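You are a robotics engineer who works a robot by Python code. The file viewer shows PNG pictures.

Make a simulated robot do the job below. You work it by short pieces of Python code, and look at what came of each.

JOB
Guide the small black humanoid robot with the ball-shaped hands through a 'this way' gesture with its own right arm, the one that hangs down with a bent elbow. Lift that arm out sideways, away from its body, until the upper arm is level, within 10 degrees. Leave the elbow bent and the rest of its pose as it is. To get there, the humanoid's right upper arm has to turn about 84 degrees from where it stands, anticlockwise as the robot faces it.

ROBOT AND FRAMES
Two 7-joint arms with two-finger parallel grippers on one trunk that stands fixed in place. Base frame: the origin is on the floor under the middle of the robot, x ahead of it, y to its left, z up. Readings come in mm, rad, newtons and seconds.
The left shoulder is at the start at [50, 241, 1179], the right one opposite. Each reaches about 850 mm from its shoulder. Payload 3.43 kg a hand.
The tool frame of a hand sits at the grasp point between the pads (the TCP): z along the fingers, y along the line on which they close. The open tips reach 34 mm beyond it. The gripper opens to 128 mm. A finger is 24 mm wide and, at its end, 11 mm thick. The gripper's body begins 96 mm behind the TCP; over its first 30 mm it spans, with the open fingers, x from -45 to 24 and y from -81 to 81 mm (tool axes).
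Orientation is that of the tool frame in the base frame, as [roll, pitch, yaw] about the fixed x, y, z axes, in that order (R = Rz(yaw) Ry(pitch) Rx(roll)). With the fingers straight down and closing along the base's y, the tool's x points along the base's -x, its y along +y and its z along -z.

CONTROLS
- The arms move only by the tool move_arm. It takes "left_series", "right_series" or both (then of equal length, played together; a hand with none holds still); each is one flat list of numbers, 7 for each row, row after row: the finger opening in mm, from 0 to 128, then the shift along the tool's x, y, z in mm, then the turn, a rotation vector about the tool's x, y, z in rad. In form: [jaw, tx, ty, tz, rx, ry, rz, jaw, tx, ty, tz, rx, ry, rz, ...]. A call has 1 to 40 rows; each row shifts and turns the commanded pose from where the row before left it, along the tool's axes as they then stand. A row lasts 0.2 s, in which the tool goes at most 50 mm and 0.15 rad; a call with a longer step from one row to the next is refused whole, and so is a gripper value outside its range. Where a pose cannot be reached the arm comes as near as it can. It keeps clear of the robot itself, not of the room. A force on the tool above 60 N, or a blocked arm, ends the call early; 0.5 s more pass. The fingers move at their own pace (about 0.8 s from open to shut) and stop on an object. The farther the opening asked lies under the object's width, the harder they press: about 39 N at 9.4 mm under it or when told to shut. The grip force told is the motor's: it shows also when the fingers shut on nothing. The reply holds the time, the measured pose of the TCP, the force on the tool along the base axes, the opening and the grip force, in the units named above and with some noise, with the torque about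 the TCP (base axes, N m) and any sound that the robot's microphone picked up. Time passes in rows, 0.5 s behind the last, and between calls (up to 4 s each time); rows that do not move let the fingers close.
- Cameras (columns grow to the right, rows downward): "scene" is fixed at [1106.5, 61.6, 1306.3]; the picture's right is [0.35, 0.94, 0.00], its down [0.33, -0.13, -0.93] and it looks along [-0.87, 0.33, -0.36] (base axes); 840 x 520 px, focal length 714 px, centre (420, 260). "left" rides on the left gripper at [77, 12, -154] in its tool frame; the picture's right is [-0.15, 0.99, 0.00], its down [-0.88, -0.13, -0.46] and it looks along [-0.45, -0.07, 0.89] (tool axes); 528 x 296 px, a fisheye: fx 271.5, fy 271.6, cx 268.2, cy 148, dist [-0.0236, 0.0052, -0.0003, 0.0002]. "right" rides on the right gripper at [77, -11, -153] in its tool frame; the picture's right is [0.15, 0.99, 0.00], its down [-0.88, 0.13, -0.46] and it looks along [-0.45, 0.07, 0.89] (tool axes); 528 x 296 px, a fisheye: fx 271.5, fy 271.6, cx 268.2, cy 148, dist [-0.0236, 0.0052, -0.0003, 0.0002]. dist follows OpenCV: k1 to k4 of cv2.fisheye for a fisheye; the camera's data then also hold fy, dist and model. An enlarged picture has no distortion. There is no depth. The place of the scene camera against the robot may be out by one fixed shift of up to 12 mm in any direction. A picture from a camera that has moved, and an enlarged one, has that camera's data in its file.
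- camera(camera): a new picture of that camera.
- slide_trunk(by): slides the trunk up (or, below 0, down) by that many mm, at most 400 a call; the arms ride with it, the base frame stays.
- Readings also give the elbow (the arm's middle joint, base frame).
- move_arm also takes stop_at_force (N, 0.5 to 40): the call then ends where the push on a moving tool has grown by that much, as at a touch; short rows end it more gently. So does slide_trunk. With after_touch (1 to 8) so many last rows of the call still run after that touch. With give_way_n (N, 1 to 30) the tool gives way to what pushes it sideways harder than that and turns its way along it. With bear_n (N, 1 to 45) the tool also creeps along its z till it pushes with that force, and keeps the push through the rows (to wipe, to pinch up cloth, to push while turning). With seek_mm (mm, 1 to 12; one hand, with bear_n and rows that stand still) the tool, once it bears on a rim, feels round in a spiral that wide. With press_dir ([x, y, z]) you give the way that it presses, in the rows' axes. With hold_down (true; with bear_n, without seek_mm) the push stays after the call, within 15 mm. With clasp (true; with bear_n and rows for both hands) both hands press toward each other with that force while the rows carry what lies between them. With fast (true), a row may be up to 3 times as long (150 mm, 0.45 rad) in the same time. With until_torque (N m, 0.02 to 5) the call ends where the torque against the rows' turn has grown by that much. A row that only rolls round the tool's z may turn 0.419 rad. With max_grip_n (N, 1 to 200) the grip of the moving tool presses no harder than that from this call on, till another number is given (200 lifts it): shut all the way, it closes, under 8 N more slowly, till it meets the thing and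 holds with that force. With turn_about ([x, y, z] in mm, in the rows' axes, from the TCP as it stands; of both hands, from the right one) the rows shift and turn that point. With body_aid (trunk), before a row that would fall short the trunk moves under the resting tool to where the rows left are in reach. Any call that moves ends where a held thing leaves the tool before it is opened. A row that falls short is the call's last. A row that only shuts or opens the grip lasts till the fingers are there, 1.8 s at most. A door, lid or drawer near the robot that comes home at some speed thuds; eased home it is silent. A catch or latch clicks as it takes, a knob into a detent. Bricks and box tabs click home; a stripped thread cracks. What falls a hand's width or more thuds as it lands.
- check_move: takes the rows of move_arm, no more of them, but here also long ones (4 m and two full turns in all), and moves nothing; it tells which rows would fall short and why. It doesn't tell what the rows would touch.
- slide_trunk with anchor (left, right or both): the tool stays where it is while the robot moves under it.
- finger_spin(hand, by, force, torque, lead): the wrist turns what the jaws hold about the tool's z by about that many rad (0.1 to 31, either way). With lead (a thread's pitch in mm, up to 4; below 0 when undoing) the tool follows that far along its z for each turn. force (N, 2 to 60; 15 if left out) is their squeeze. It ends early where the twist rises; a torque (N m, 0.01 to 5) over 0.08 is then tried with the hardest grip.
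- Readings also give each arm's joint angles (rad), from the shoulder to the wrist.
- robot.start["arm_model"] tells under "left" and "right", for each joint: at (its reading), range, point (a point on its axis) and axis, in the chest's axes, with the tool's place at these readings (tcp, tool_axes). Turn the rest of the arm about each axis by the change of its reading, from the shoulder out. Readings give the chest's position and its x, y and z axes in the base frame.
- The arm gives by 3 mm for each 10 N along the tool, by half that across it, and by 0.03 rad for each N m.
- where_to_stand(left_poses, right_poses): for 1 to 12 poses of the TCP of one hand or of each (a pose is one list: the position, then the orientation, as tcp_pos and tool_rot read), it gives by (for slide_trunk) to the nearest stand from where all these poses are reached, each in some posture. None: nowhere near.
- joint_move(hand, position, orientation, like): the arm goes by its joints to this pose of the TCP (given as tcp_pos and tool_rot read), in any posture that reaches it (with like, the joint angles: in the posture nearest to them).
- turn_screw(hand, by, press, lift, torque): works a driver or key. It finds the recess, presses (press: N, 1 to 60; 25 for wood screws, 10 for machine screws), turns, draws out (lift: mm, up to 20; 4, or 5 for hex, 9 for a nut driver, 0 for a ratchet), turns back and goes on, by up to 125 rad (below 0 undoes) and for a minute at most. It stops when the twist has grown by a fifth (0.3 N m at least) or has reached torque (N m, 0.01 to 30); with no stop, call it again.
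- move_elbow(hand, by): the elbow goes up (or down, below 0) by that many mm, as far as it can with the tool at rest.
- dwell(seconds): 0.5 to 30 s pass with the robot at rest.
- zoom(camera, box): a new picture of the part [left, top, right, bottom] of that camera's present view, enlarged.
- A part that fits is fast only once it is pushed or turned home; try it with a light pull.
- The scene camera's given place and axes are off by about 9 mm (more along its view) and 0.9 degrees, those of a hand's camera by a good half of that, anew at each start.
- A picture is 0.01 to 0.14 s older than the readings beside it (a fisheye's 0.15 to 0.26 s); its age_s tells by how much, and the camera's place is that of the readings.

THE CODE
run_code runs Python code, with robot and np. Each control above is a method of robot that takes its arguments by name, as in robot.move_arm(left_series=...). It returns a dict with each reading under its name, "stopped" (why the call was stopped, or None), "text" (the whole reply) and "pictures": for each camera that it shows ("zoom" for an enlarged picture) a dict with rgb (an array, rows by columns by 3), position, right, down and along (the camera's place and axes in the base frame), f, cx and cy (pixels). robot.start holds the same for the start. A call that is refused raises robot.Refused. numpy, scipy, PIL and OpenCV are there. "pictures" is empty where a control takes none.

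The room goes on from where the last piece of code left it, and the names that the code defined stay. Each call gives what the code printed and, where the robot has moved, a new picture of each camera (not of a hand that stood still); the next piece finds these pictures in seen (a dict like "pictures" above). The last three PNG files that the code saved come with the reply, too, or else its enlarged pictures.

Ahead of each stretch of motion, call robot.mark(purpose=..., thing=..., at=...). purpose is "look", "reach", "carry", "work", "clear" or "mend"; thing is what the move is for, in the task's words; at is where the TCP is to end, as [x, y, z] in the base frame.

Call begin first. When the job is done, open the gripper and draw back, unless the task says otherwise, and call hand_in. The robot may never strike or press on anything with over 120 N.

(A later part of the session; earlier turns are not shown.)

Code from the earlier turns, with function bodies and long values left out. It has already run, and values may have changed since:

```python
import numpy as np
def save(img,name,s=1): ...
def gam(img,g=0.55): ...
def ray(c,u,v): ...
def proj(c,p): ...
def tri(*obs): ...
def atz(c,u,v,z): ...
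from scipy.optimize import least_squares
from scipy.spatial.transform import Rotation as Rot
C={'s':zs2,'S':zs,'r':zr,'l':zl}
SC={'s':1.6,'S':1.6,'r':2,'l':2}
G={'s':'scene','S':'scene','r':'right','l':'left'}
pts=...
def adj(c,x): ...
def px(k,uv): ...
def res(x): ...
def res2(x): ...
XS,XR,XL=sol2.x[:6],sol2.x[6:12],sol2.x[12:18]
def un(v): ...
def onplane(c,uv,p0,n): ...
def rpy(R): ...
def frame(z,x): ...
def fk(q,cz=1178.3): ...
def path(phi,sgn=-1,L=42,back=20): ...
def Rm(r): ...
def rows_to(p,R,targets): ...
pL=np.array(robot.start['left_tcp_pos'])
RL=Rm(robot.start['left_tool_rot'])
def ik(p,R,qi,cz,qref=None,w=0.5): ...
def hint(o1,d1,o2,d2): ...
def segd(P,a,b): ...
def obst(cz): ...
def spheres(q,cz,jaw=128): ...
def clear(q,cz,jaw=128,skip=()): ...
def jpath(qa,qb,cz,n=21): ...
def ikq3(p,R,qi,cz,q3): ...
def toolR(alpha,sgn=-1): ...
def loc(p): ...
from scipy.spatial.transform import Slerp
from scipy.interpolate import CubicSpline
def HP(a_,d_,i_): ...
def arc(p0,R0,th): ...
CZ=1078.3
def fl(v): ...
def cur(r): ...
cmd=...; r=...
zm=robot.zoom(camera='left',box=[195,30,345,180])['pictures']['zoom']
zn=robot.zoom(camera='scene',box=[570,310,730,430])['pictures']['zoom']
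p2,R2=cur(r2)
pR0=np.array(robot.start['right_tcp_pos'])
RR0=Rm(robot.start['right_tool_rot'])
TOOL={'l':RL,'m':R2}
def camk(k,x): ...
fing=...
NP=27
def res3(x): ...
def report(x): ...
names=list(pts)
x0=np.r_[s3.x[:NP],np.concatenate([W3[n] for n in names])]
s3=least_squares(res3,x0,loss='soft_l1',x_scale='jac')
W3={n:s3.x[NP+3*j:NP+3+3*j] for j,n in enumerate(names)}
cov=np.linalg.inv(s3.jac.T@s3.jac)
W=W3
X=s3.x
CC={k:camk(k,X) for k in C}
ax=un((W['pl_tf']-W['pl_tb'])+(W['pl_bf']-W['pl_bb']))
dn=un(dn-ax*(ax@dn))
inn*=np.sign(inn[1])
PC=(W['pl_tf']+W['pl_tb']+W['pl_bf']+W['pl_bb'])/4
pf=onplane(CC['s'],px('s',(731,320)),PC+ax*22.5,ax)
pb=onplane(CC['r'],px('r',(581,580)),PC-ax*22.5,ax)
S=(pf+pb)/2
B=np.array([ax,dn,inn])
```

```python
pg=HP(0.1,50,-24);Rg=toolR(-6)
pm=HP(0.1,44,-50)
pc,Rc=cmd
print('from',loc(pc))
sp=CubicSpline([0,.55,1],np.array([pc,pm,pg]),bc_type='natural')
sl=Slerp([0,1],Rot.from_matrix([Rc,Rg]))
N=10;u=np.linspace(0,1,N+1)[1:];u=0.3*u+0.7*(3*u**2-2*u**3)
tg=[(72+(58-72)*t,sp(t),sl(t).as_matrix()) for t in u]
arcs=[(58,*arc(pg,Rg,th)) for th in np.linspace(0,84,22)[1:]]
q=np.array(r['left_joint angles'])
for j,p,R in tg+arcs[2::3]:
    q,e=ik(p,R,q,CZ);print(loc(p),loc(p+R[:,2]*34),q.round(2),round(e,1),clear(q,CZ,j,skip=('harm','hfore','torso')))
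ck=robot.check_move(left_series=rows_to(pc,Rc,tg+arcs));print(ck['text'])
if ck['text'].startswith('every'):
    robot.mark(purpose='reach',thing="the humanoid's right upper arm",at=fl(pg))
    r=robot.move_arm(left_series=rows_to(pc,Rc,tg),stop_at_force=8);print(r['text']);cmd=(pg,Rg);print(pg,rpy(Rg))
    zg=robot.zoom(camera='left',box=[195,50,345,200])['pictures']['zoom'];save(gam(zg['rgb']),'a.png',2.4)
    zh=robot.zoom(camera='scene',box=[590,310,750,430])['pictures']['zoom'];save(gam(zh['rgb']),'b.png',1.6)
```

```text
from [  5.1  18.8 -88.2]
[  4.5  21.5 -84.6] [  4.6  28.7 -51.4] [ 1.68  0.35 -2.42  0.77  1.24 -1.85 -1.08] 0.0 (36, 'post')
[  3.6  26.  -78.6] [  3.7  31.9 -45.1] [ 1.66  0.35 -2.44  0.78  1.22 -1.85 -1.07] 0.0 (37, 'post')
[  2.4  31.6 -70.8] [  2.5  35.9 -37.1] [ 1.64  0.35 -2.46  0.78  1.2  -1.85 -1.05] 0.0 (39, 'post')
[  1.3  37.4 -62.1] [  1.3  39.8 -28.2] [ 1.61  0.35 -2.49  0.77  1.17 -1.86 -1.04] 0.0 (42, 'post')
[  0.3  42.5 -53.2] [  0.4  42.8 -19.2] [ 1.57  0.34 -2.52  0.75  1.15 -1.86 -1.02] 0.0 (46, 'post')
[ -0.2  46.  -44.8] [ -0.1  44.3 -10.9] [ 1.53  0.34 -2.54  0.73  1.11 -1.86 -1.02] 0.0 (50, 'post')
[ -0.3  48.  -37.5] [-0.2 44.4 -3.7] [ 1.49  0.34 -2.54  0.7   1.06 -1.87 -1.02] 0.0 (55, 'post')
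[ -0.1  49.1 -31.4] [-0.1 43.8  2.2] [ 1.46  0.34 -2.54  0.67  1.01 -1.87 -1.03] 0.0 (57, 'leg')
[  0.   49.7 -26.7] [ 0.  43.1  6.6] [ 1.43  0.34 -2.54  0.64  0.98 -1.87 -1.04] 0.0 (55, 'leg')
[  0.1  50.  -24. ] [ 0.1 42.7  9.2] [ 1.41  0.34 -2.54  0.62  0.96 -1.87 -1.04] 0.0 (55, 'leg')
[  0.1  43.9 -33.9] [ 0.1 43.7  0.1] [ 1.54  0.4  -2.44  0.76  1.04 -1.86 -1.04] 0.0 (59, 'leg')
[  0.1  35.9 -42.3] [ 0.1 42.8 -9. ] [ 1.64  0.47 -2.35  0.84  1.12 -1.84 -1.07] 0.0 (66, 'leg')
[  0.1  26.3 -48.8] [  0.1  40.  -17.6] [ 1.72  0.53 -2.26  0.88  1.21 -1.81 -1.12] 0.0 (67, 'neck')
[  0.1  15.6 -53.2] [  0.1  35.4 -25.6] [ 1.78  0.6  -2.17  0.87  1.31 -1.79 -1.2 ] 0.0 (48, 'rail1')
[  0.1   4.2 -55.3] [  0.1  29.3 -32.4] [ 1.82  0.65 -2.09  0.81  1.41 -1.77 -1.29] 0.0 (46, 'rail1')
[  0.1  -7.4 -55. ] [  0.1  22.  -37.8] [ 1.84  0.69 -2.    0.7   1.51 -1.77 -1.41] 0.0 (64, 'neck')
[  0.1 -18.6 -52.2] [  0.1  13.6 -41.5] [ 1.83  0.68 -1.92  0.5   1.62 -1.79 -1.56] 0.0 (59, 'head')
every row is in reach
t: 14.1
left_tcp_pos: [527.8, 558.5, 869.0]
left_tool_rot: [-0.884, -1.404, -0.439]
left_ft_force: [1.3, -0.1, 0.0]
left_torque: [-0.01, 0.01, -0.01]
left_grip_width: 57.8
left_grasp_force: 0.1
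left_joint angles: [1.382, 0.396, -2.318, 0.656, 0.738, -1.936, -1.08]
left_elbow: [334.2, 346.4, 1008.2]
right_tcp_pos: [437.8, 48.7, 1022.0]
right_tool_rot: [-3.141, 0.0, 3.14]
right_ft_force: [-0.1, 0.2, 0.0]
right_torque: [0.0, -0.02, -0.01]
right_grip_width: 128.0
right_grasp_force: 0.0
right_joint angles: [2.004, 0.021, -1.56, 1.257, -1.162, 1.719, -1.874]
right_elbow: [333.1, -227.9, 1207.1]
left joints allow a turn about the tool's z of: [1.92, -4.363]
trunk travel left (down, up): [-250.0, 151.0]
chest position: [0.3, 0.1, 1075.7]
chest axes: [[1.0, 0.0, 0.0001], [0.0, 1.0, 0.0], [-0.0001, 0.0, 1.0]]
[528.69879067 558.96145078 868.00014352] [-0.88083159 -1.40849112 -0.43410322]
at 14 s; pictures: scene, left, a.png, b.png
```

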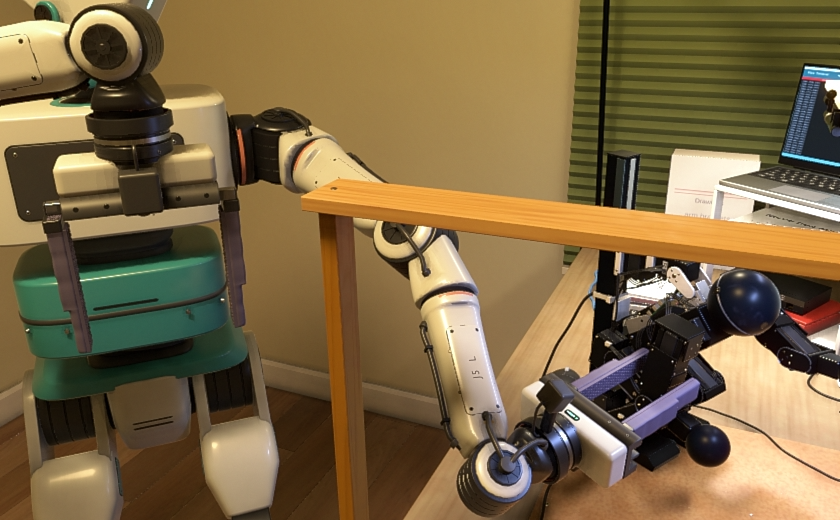

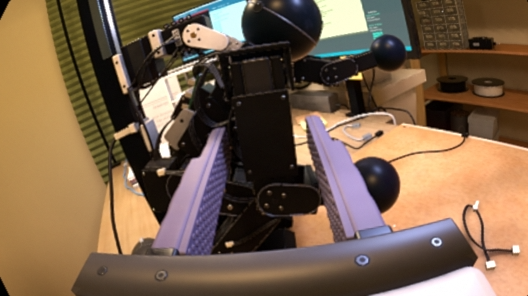

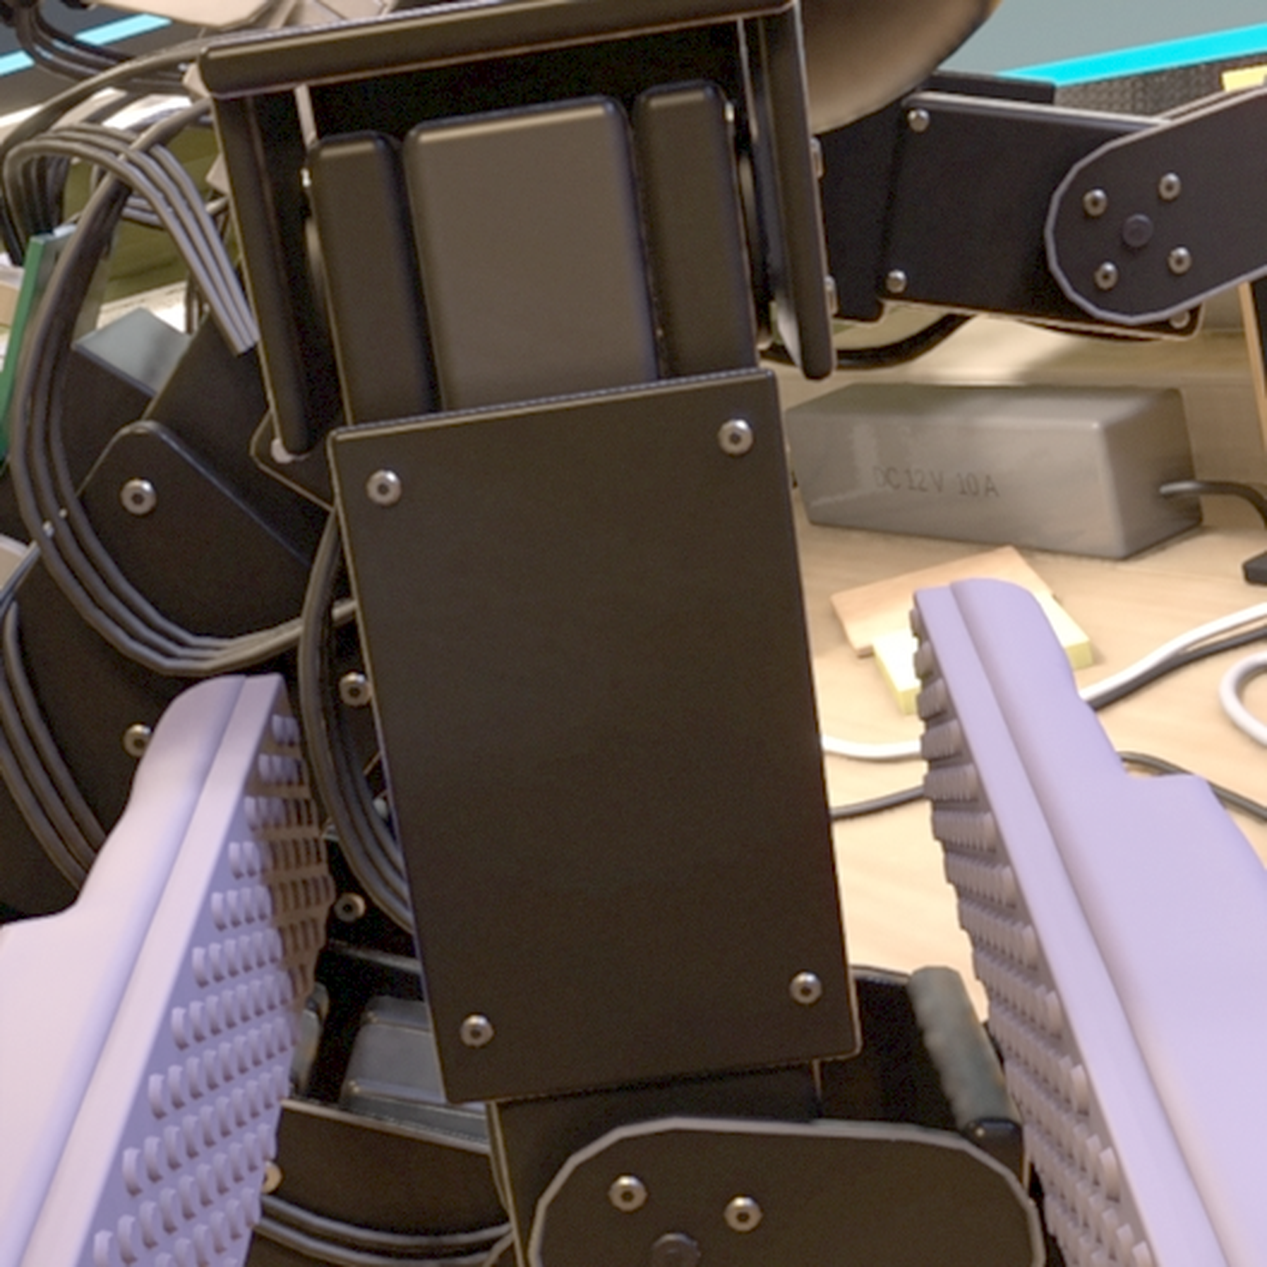

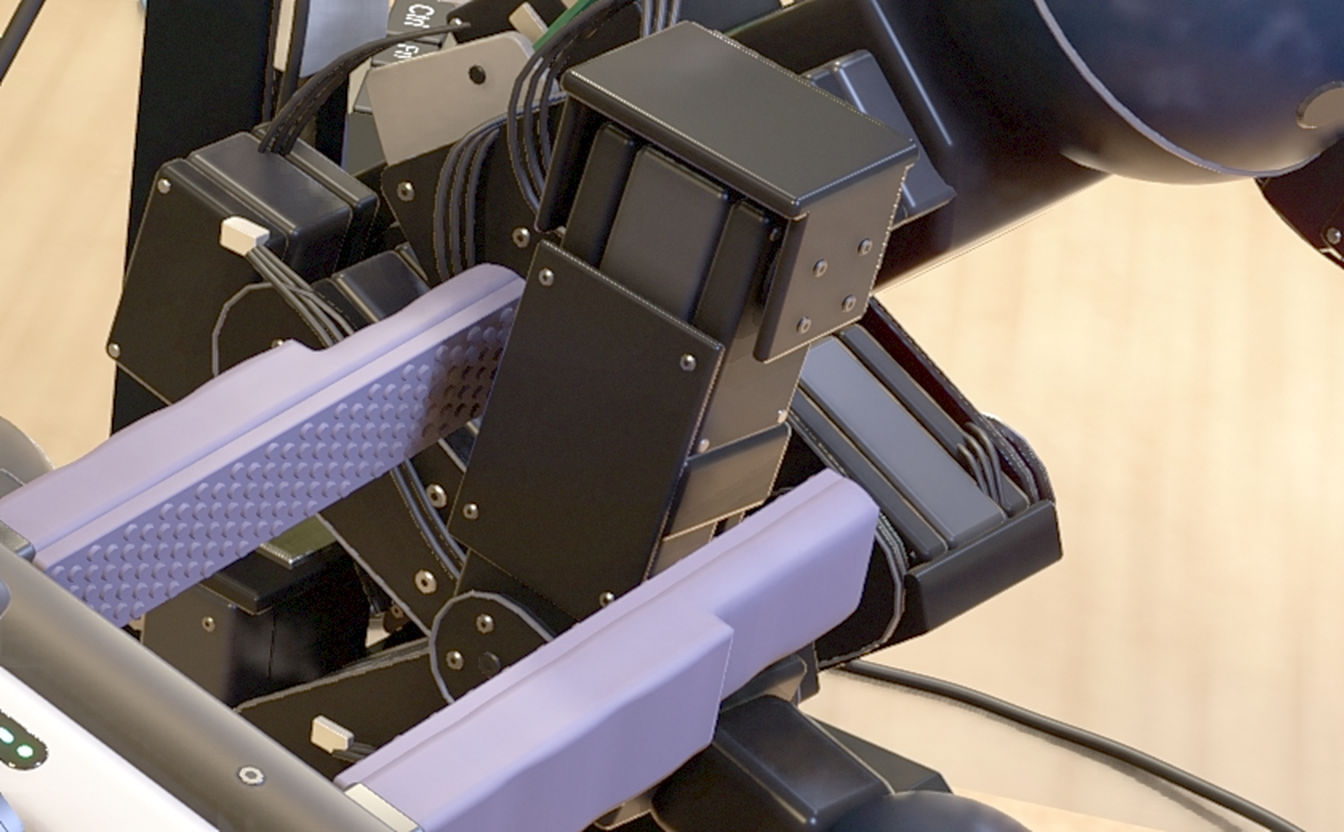

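```python
r3=r;p3,R3=cur(r3)
C['g']=zg;SC['g']=2.4;G['g']='left';TOOL['g']=R3;C['h']=zh;SC['h']=1.6;G['h']='scene'
new=dict(pl_tb=(383,487),pl_tf=(735,437),pl_bb=(476,1030),pl_bf=(805,987),e1=(627,1193),e2=(743,1213),t1=(138,496),t2=(139,739),t4=(349,907),lelb=(1137,230))
cg=adj(zg,np.r_[R3@X[12:15],R3@X[15:18]])
for n,uv in new.items(): print(n,(proj(cg,W[n])-px('g',uv)).round(1))
for n,uv in new.items(): pts[n]['g']=uv
for n in('sh_ob','sh_of'): pts[n].pop('r',None)
fing+= [('g',(281,675),p3,R3,57.8,1,-1,2),('g',(916,592),p3,R3,57.8,1,1,2),('h',(828,470),p3,R3,57.8,1,1,1.5)]
NP=33
def camk(k,x):
    if G[k]=='scene': return adj(C[k],x[:6])
    if G[k]=='right': return adj(C[k],x[6:12])
    Rt=TOOL[k];e=np.r_[Rt@x[12:15],Rt@x[15:18]]
    if k=='m': e=e+x[18:24]
    if k=='g': e=e+x[27:33]
    return adj(C[k],e)
def res4(x): return np.r_[res3(x),x[27:30]/.4,x[30:33]/.002]
s4=least_squares(res4,np.r_[X[:27],np.zeros(6),np.concatenate([W[n] for n in names])],loss='soft_l1',x_scale='jac')
print(s4.cost,s4.x[:24].reshape(4,6).round(4),s4.x[24:33].round(4));print(res4(s4.x)[27:55].round(1));report(s4.x)
W4={n:s4.x[NP+3*j:NP+3+3*j] for j,n in enumerate(names)}
for n in names[:5]: print(n,W4[n].round(1),loc(W4[n]),(R3.T@(W4[n]-p3)).round(1))
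print(loc(p3))
```

```text
pl_tb [-8.3 16.1]
pl_tf [-7.7 16.3]
pl_bb [-9.4 16.3]
pl_bf [-8.2 17.3]
e1 [-8.8 16.5]
e2 [-8.6 16.9]
t1 [-6.3 11.8]
t2 [-6.6 13. ]
t4 [-83.6  26.9]
lelb [-3.7 12.5]
130.913854406511 [[-6.3312 -0.234  -4.0222 -0.0159 -0.002  -0.0079]
 [-9.3233 -0.1618  9.6466  0.0002  0.0097  0.003 ]
 [ 6.4917 -0.8999  1.1813 -0.0027  0.0005 -0.003 ]
 [ 0.1418  0.2133 -0.3697  0.0003 -0.0018 -0.0008]] [-0.8155  0.8768 -0.3685 -0.5425 -0.5796 -0.0045 -0.0016  0.0009  0.0015]
[ 0.1 -0.1  0.9  0.1  0.2 -0.7 -0.1 -0.7 -0.1  1.1 -1.7  0.6 -0.6 -0.5  1.2 -2.3 -0.4  5.8 -0.7  3.  -0.2  5.5  0.1 -0.7 -1.5 -1.   2.3 -1.9]
sh_ob {'s': array([ 0.5, -2.6]), 'm': array([0.7, 1.8])}
sh_of {'s': array([ 0.6, -1.8]), 'm': array([0.5, 1.5])}
hs2 {'s': array([ 0.6, -0.4]), 'r': array([-0.3,  0.1]), 'l': array([-1.7, -0.8])}
zip {'S': array([-2.3,  1.6]), 'r': array([0.5, 0.3]), 'l': array([1.7, 0.8])}
sh_if {'s': array([-0.3,  1.4]), 'm': array([-0.5, -1.2])}
t4 {'r': array([-0.9,  0.5]), 'm': array([ 1. , -0.6]), 's': array([ 1., -1.]), 'g': array([-74.8,  12.7])}
pl_tb [518.4 562.  906.1] [-13.8  12.9 -22.6] [ 34.9 -12.9   9.5]
pl_tf [545.3 569.2 902.6] [ 14.3  13.  -22.5] [35.  15.1  9.7]
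pl_bb [514.1 555.6 860.8] [-13.8  58.9 -22.5] [ -9.9 -12.8  -0.4]
pl_bf [541.  562.7 857.3] [ 14.2  58.9 -22.5] [-9.8 15.3 -0.3]
elb [526.8 552.5 839.1] [  0.2  79.6 -26.4] [-29.3   1.4  -8.7]
[ -1.   49.2 -24.3]
at 14 s; pictures: none, as the robot has not moved
```

```python
pts['t4'].pop('g')
def res5(x):
    r=res4(x).copy(); r[24:27]*=0.4; return r
s5=least_squares(res5,s4.x,loss='soft_l1',x_scale='jac')
print(s5.cost,s5.x[:24].reshape(4,6).round(4),s5.x[24:33].round(4));print(res4(s5.x)[27:55].reshape(-1,2).round(1));report(s5.x)
W5={n:s5.x[NP+3*j:NP+3+3*j] for j,n in enumerate(names)}
for n in names[:5]: print(n,W5[n].round(1),loc(W5[n]),(R3.T@(W5[n]-p3)).round(1))
ax5=un((W5['pl_tf']-W5['pl_tb'])+(W5['pl_bf']-W5['pl_bb']));dn5=un((W5['pl_bb']-W5['pl_tb'])+(W5['pl_bf']-W5['pl_tf']))
print(B@ax5,B@dn5,R3.T@ax5,R3.T@dn5)
```

```text
42.331136224475586 [[-6.1573  0.3175 -3.6909 -0.0164 -0.0023 -0.0073]
 [-8.4904 -0.7514 10.0756 -0.0001  0.0102  0.0046]
 [ 6.2137 -0.982   1.138  -0.0027  0.0014 -0.0034]
 [ 0.1933  0.2097 -0.2781 -0.0001 -0.0017 -0.0006]] [-0.9082  0.9261 -0.4687 -0.7478 -0.4957 -0.057  -0.0012  0.0009  0.0006]
[[ 0.2 -0.2]
 [ 0.9 -0. ]
 [ 0.2 -0.7]
 [-0.1 -0.7]
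 [-0.   1.1]
 [-1.4  0.6]
 [-0.6 -0.7]
 [ 1.5 -2.2]
 [-0.5  6. ]
 [-0.7  2.7]
 [-0.2  5.9]
 [ 0.  -0.6]
 [-1.2 -0.8]
 [ 2.4 -1.6]]
sh_ob {'s': array([ 0.5, -2.5]), 'm': array([0.7, 1.7])}
sh_of {'s': array([ 0.5, -1.7]), 'm': array([0.4, 1.5])}
hs2 {'s': array([ 0.6, -0.4]), 'r': array([-0.3,  0.1]), 'l': array([-1.7, -0.8])}
zip {'S': array([-2.3,  1.5]), 'r': array([0.4, 0.4]), 'l': array([1.7, 0.7])}
sh_if {'s': array([-0.3,  1.5]), 'm': array([-0.5, -1.2])}
lelb {'m': array([-0.4,  0.4]), 'S': array([ 0.1, -1.3]), 'g': array([0.8, 0.1])}
pl_tb [518.3 561.9 906. ] [-13.8  13.  -22.6] [ 34.8 -13.    9.5]
pl_tf [545.2 569.2 902.5] [ 14.2  13.1 -22.5] [34.9 15.   9.8]
pl_bb [514.1 555.5 860.8] [-13.9  58.9 -22.5] [ -9.9 -12.8  -0.5]
pl_bf [541.  562.7 857.3] [ 14.1  58.9 -22.6] [-9.9 15.2 -0.3]
elb [526.7 552.5 839. ] [  0.2  79.7 -26.4] [-29.3   1.3  -8.7]
[0.9999993  0.00105537 0.00053044] [-0.00098524  0.99999945 -0.0003676 ] [0.0017992  0.99996401 0.00829152] [-0.97583606  0.00363727 -0.21847368]
at 14 s; pictures: none, as the robot has not moved
```

```python
S=S+B.T@np.array([0.15,-1.8,-1.8]);W=W5;X=s5.x
robot.mark(purpose='reach',thing="the humanoid's right upper arm",at=fl(pg+Rg[:,1]*0.7))
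r=robot.move_arm(left_series=[0,0,0.7,0,0,0,0]+[0,0,0,0,0,0,0]*4,max_grip_n=20);print(r['text'])
pg2=pg+Rg[:,1]*0.7
print(B@np.array(r['left_ft_force']),B@np.array(r['left_torque']),loc(cur(r)[0]))
zi=robot.zoom(camera='scene',box=[590,310,750,430])['pictures']['zoom'];save(gam(zi['rgb']),'b.png',1.6)
zj=robot.zoom(camera='left',box=[195,50,345,200])['pictures']['zoom'];save(gam(zj['rgb']),'a.png',2.4)
```

```text
t: 16.4
left_tcp_pos: [529.3, 558.1, 867.9]
left_tool_rot: [-0.884, -1.403, -0.437]
left_ft_force: [0.2, 0.0, 0.1]
left_mean force: [-0.39, 0.21, -0.18]
left_torque: [0.01, 0.01, -0.01]
left_grip_width: 35.8
left_grasp_force: 20.3
left_joint angles: [1.379, 0.393, -2.318, 0.646, 0.738, -1.932, -1.084]
left_elbow: [333.6, 346.9, 1005.0]
right_tcp_pos: [437.9, 48.6, 1021.9]
right_tool_rot: [-3.141, 0.0, 3.14]
right_ft_force: [0.4, 0.7, -0.3]
right_mean force: [0.09, -0.07, 0.03]
right_torque: [0.02, -0.02, 0.0]
right_grip_width: 128.0
right_grasp_force: 0.1
right_joint angles: [2.004, 0.021, -1.56, 1.257, -1.164, 1.719, -1.874]
right_elbow: [333.1, -227.9, 1207.1]
left joints allow a turn about the tool's z of: [1.92, -4.363]
trunk travel left (down, up): [-250.0, 151.0]
chest position: [0.3, 0.1, 1075.7]
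chest axes: [[1.0, 0.0, 0.0], [0.0, 1.0, 0.0], [0.0, 0.0, 1.0]]
[ 0.17918667 -0.11668633 -0.06539449] [0.01340224 0.00754844 0.00796248] [  0.3  52.  -23.2]
at 16 s; pictures: scene, left, b.png, a.png
```

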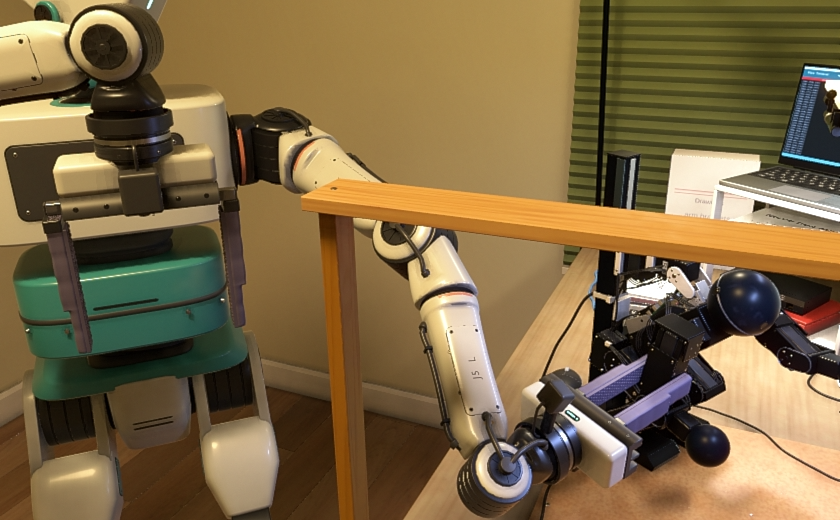

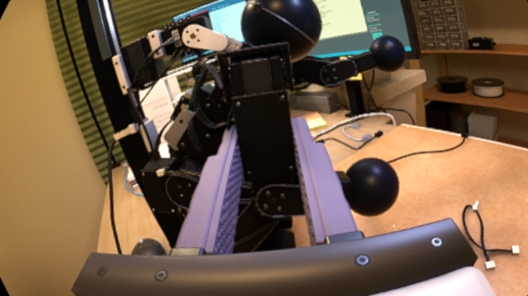

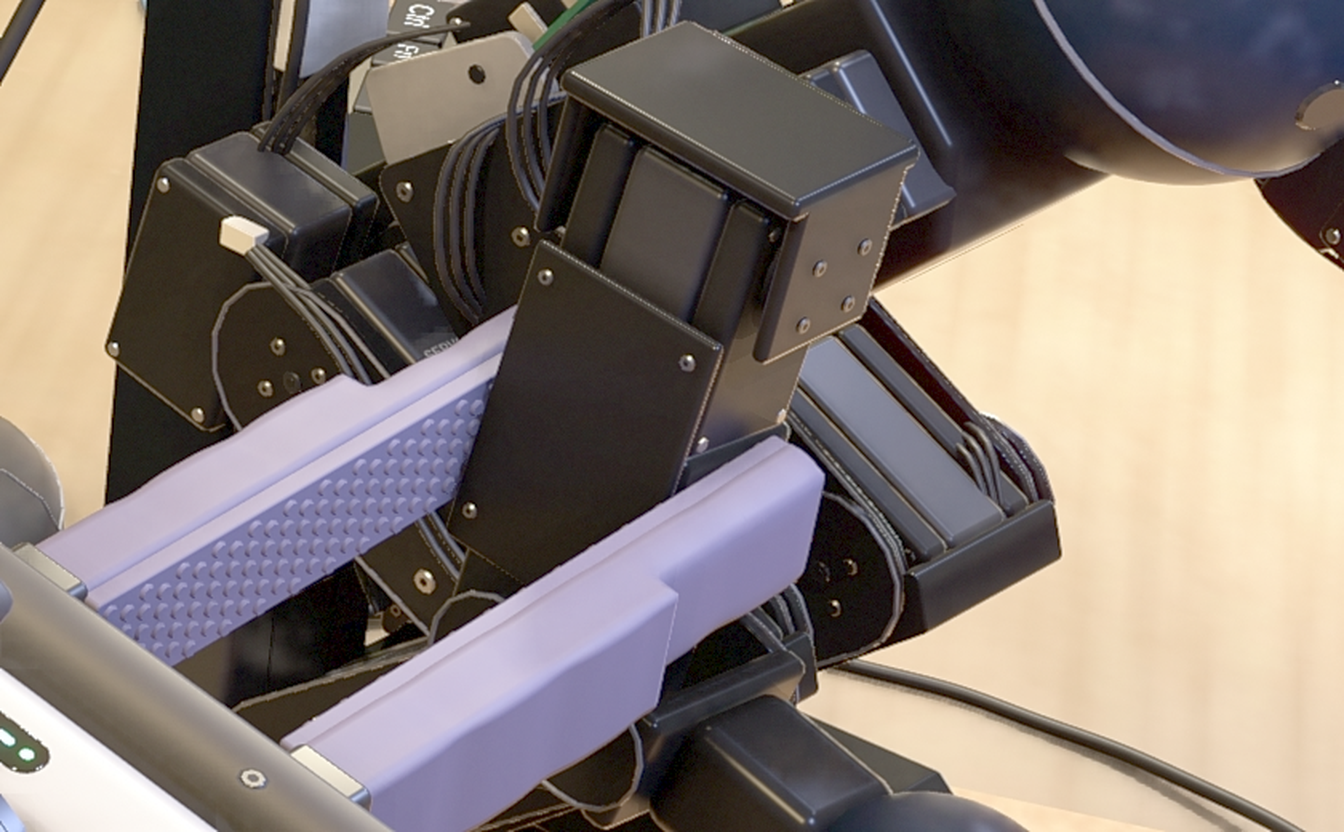

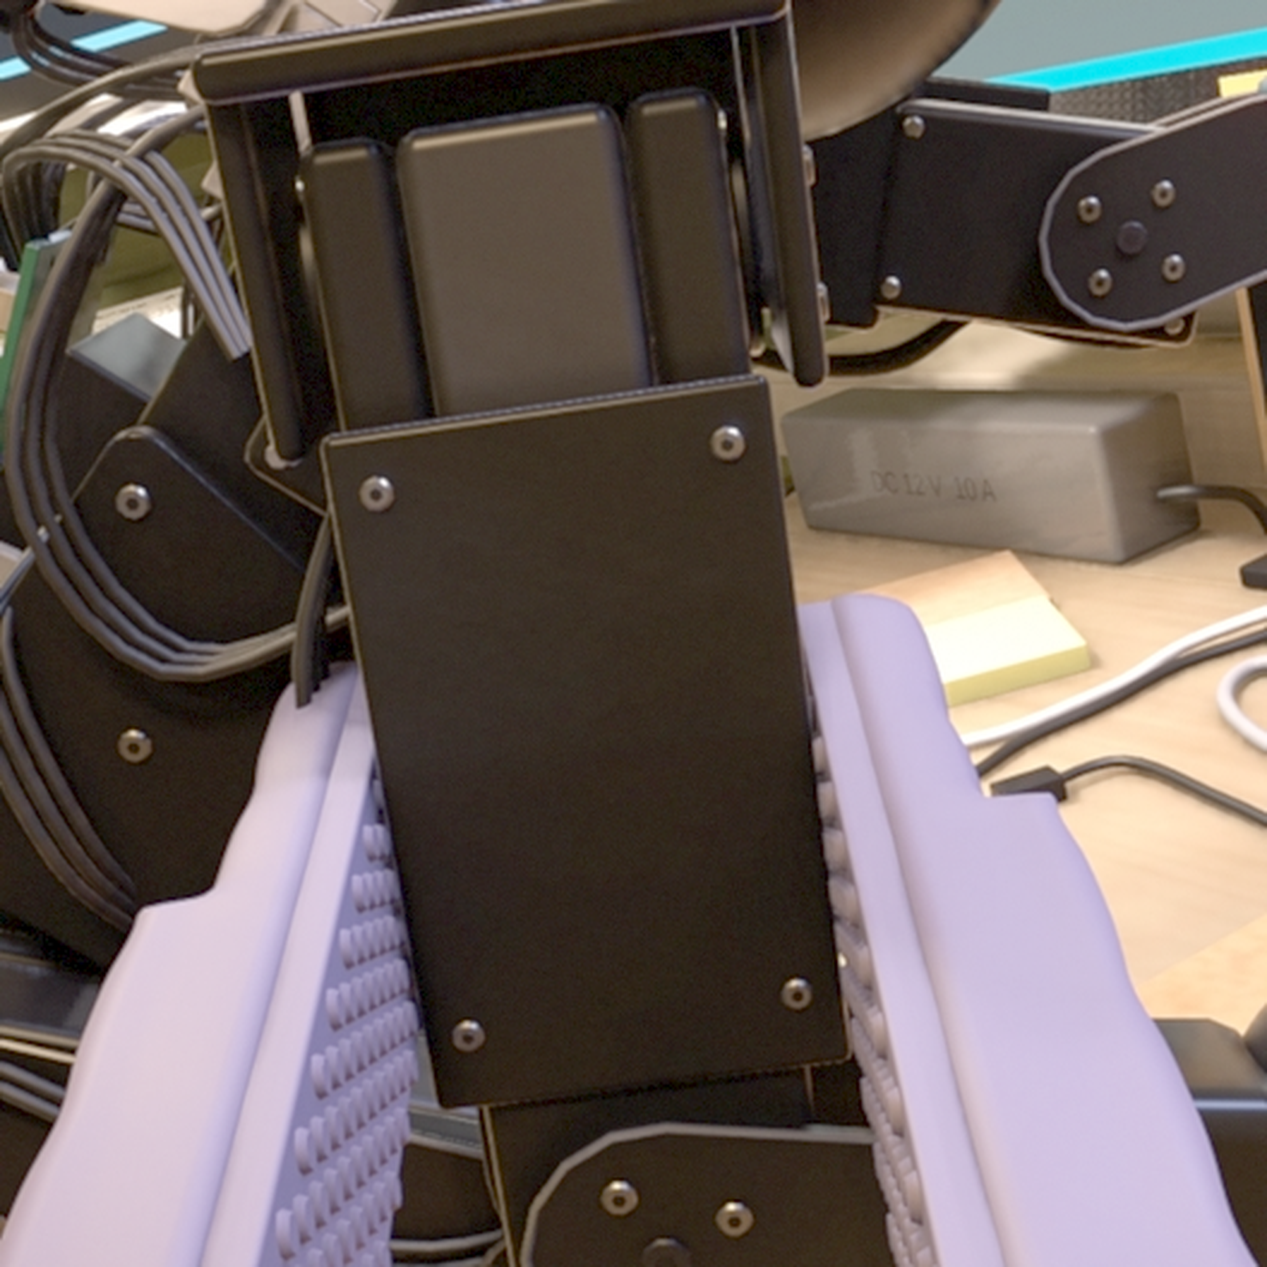

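```python
def lift(th0,th1,n,ease=(0,0)):
    ths=np.linspace(th0,th1,n+1)[1:]
    return rows_to(*arc(pg2,Rg,th0),[(0,*arc(pg2,Rg,t)) for t in ths])
def show(r,th):
    Q=Rot.from_rotvec(-ax*np.radians(th)).as_matrix();Bq=(Q@B.T).T
    p,R=cur(r);F=np.array(r['left_ft_force']);T=np.array(r['left_torque'])
    print('F(ax,along,in)',(Bq@F).round(1),'T',(Bq@T).round(2),'T about shoulder',(Bq@(T+np.cross((p-S)/1000,F))).round(2))
    pe,Re=arc(pg2,Rg,th);print('pos err',(Bq@(p-pe)).round(1),'rot err deg',np.degrees(Bq@Rot.from_matrix(R@Re.T).as_rotvec()).round(1))
robot.mark(purpose='work',thing="the humanoid's right upper arm",at=fl(arc(pg2,Rg,84)[0]))
r=robot.move_arm(left_series=lift(0,30,8),stop_at_force=25);print(r['text']);show(r,30)
zi=robot.zoom(camera='scene',box=[590,290,770,430])['pictures']['zoom'];save(gam(zi['rgb']),'b.png',1.6)
zj=robot.zoom(camera='left',box=[195,50,345,200])['pictures']['zoom'];save(gam(zj['rgb']),'a.png',2.4)
```

```text
t: 18.5
left_tcp_pos: [537.3, 539.4, 888.4]
left_tool_rot: [-2.829, -1.145, 1.543]
left_ft_force: [-0.3, 2.4, -0.5]
left_torque: [0.28, 0.05, -0.06]
left_grip_width: 35.8
left_grasp_force: 19.8
left_joint angles: [1.599, 0.548, -2.054, 0.871, 0.937, -1.92, -1.143]
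left_elbow: [323.6, 389.0, 1074.2]
right_tcp_pos: [438.3, 48.7, 1022.0]
right_tool_rot: [-3.141, 0.0, 3.14]
right_ft_force: [0.3, 0.1, -0.1]
right_torque: [-0.02, 0.0, -0.02]
right_grip_width: 128.0
right_grasp_force: 0.0
right_joint angles: [2.004, 0.021, -1.56, 1.257, -1.164, 1.719, -1.874]
right_elbow: [333.1, -227.9, 1207.1]
left joints allow a turn about the tool's z of: [1.92, -4.189]
trunk travel left (down, up): [-250.0, 151.0]
chest position: [0.3, 0.3, 1075.7]
chest axes: [[1.0, 0.0, -0.0001], [0.0, 1.0, -0.0002], [0.0001, 0.0002, 1.0]]
F(ax,along,in) [ 0.4 -1.1  2.2] T [ 0.29  0.03 -0.01] T about shoulder [ 0.38  0.02 -0.03]
pos err [-0.   0.1 -0.4] rot err deg [0.7 0.1 0.2]
at 19 s; pictures: scene, left, b.png, a.png
```

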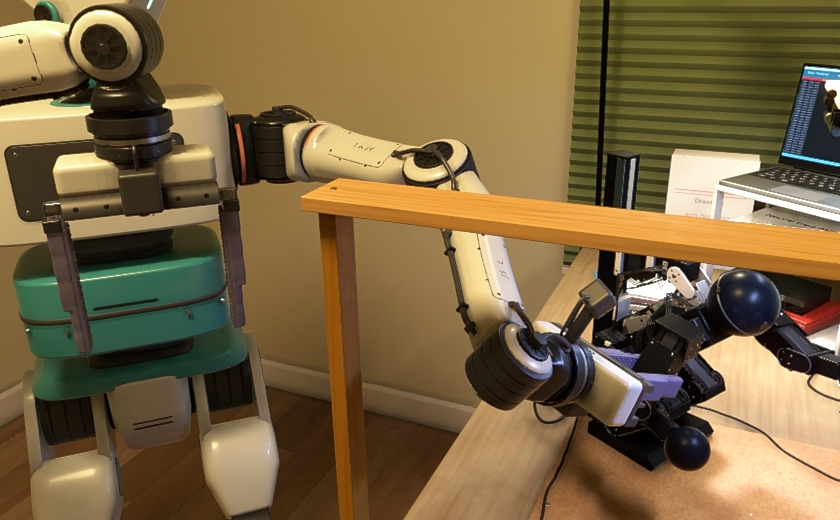

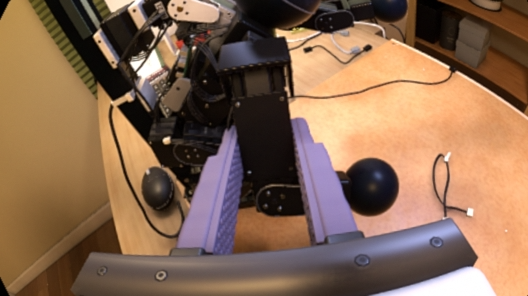

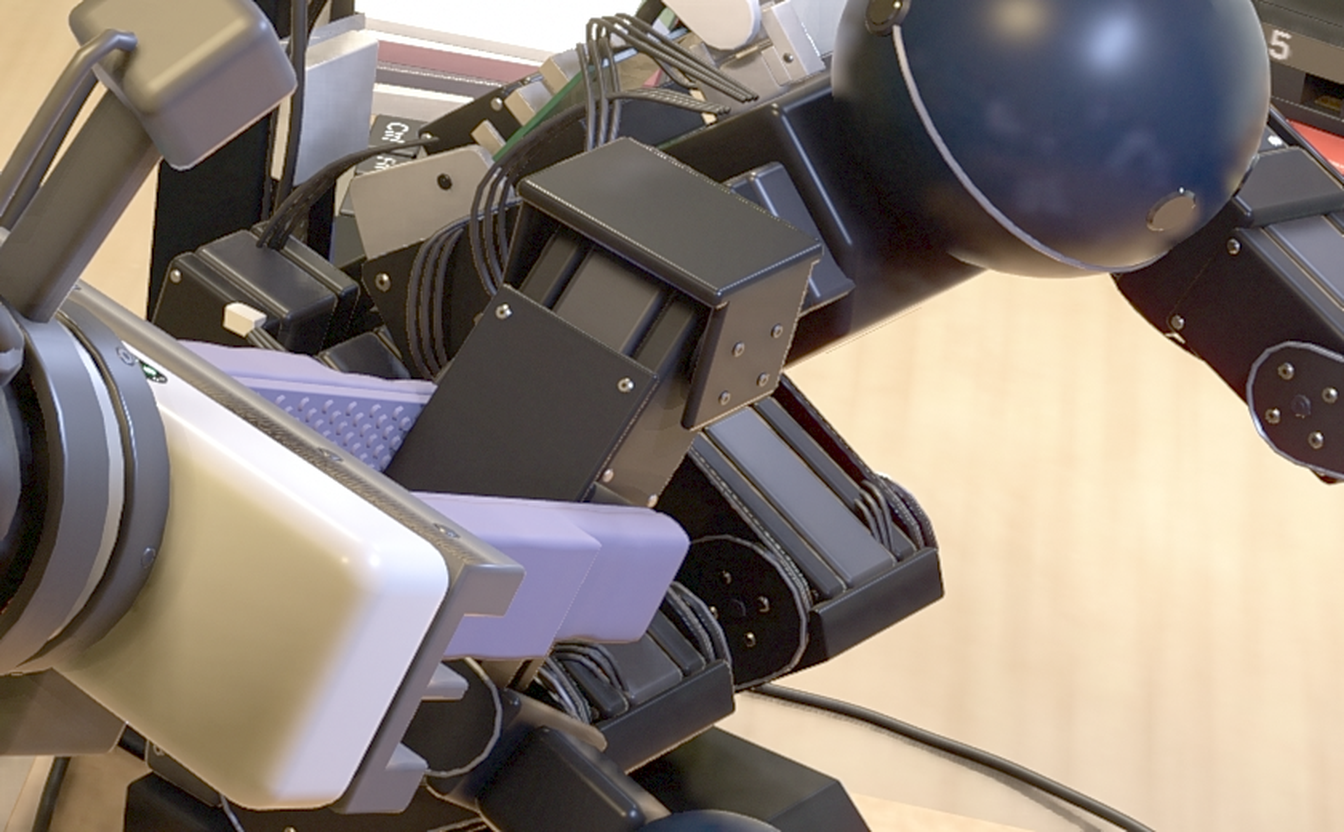

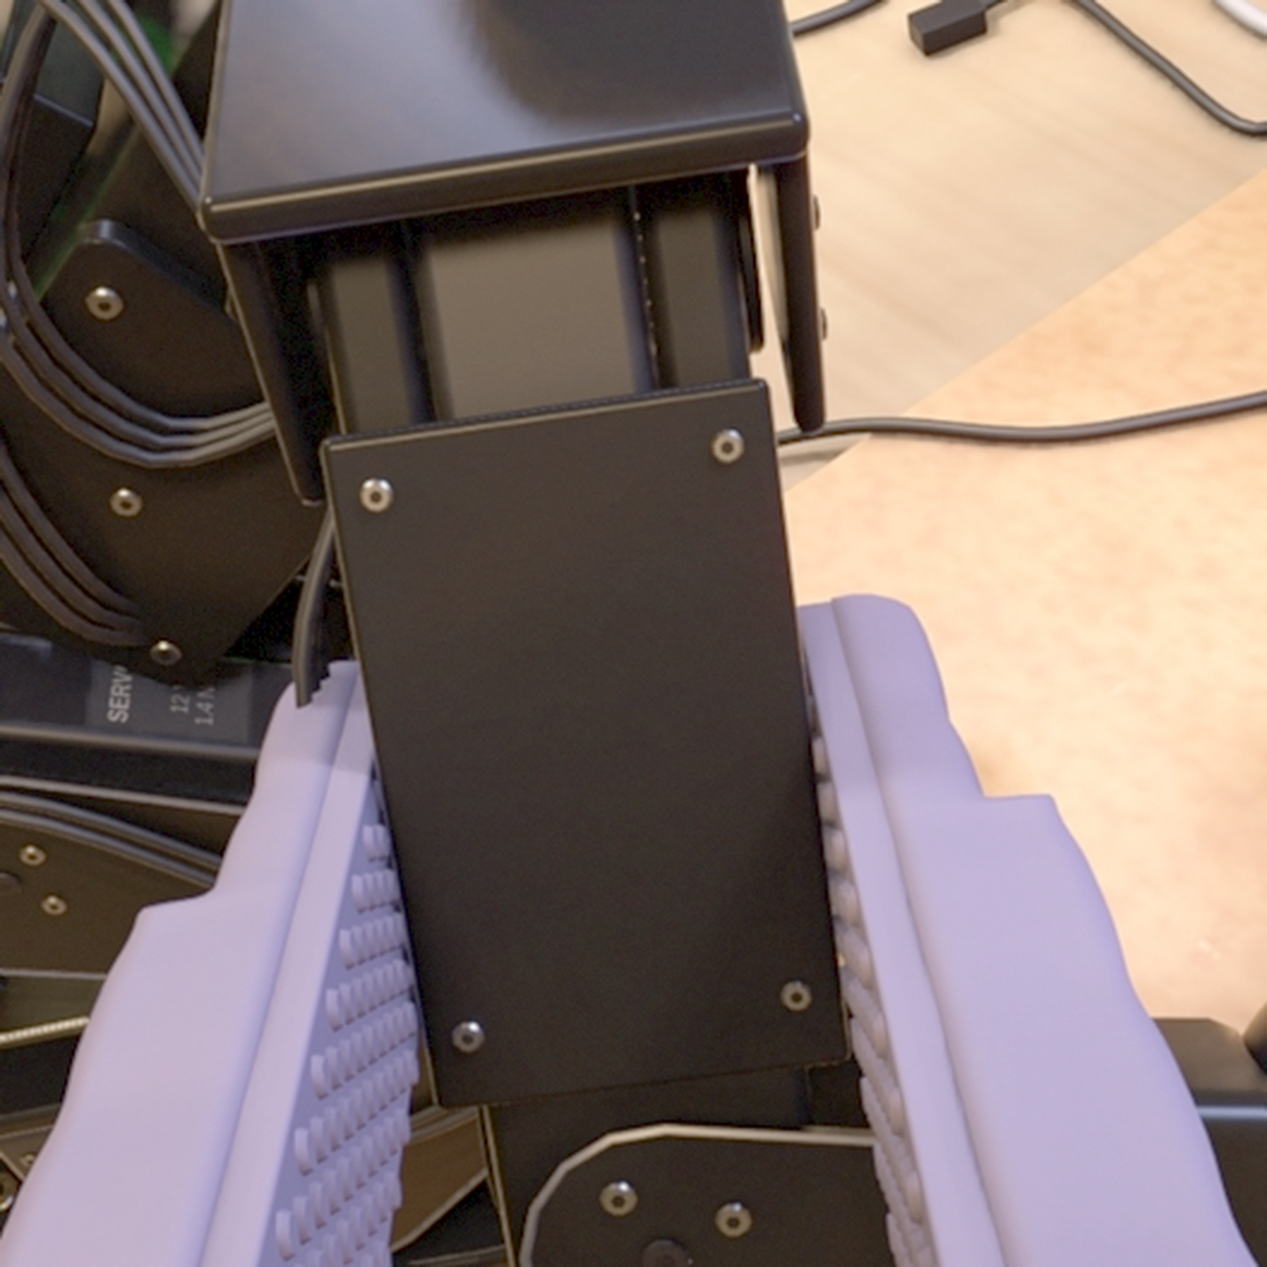

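```python
rows=lift(30,84.5,14)
ck=robot.check_move(left_series=rows);print(ck['text'])
if ck['text'].startswith('every'):
    r=robot.move_arm(left_series=rows,stop_at_force=20);print(r['text']);show(r,84.5)
    zi=robot.zoom(camera='scene',box=[540,260,780,440])['pictures']['zoom'];save(gam(zi['rgb']),'b.png',1.6)
    zj=robot.zoom(camera='left',box=[195,50,345,200])['pictures']['zoom'];save(gam(zj['rgb']),'a.png',2.4)
```

```text
every row is in reach
t: 22.2
left_tcp_pos: [544.2, 538.0, 937.4]
left_tool_rot: [-3.011, -0.205, 1.803]
left_ft_force: [-0.5, -2.5, -2.0]
left_torque: [0.04, 0.18, 0.02]
left_grip_width: 35.8
left_grasp_force: 19.9
left_joint angles: [1.751, 0.688, -1.611, 0.501, 1.365, -1.864, -1.562]
left_elbow: [300.1, 424.1, 1120.3]
right_tcp_pos: [438.3, 48.5, 1022.0]
right_tool_rot: [-3.141, 0.0, 3.14]
right_ft_force: [0.3, 0.1, 0.0]
right_torque: [-0.02, 0.0, 0.01]
right_grip_width: 128.0
right_grasp_force: 0.0
right_joint angles: [2.004, 0.021, -1.56, 1.257, -1.164, 1.719, -1.874]
right_elbow: [333.1, -227.9, 1207.1]
left joints allow a turn about the tool's z of: [1.396, -4.538]
trunk travel left (down, up): [-250.0, 151.0]
chest position: [0.4, 0.1, 1075.6]
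chest axes: [[1.0, 0.0, -0.0001], [0.0, 1.0, 0.0], [0.0001, 0.0, 1.0]]
F(ax,along,in) [-0.9  2.2  2.2] T [ 0.08 -0.16 -0.03] T about shoulder [ 0.24 -0.15  0.01]
pos err [0.1 0.7 2. ] rot err deg [ 0.4 -0.2  0.2]
at 22 s; pictures: scene, left, b.png, a.png
```

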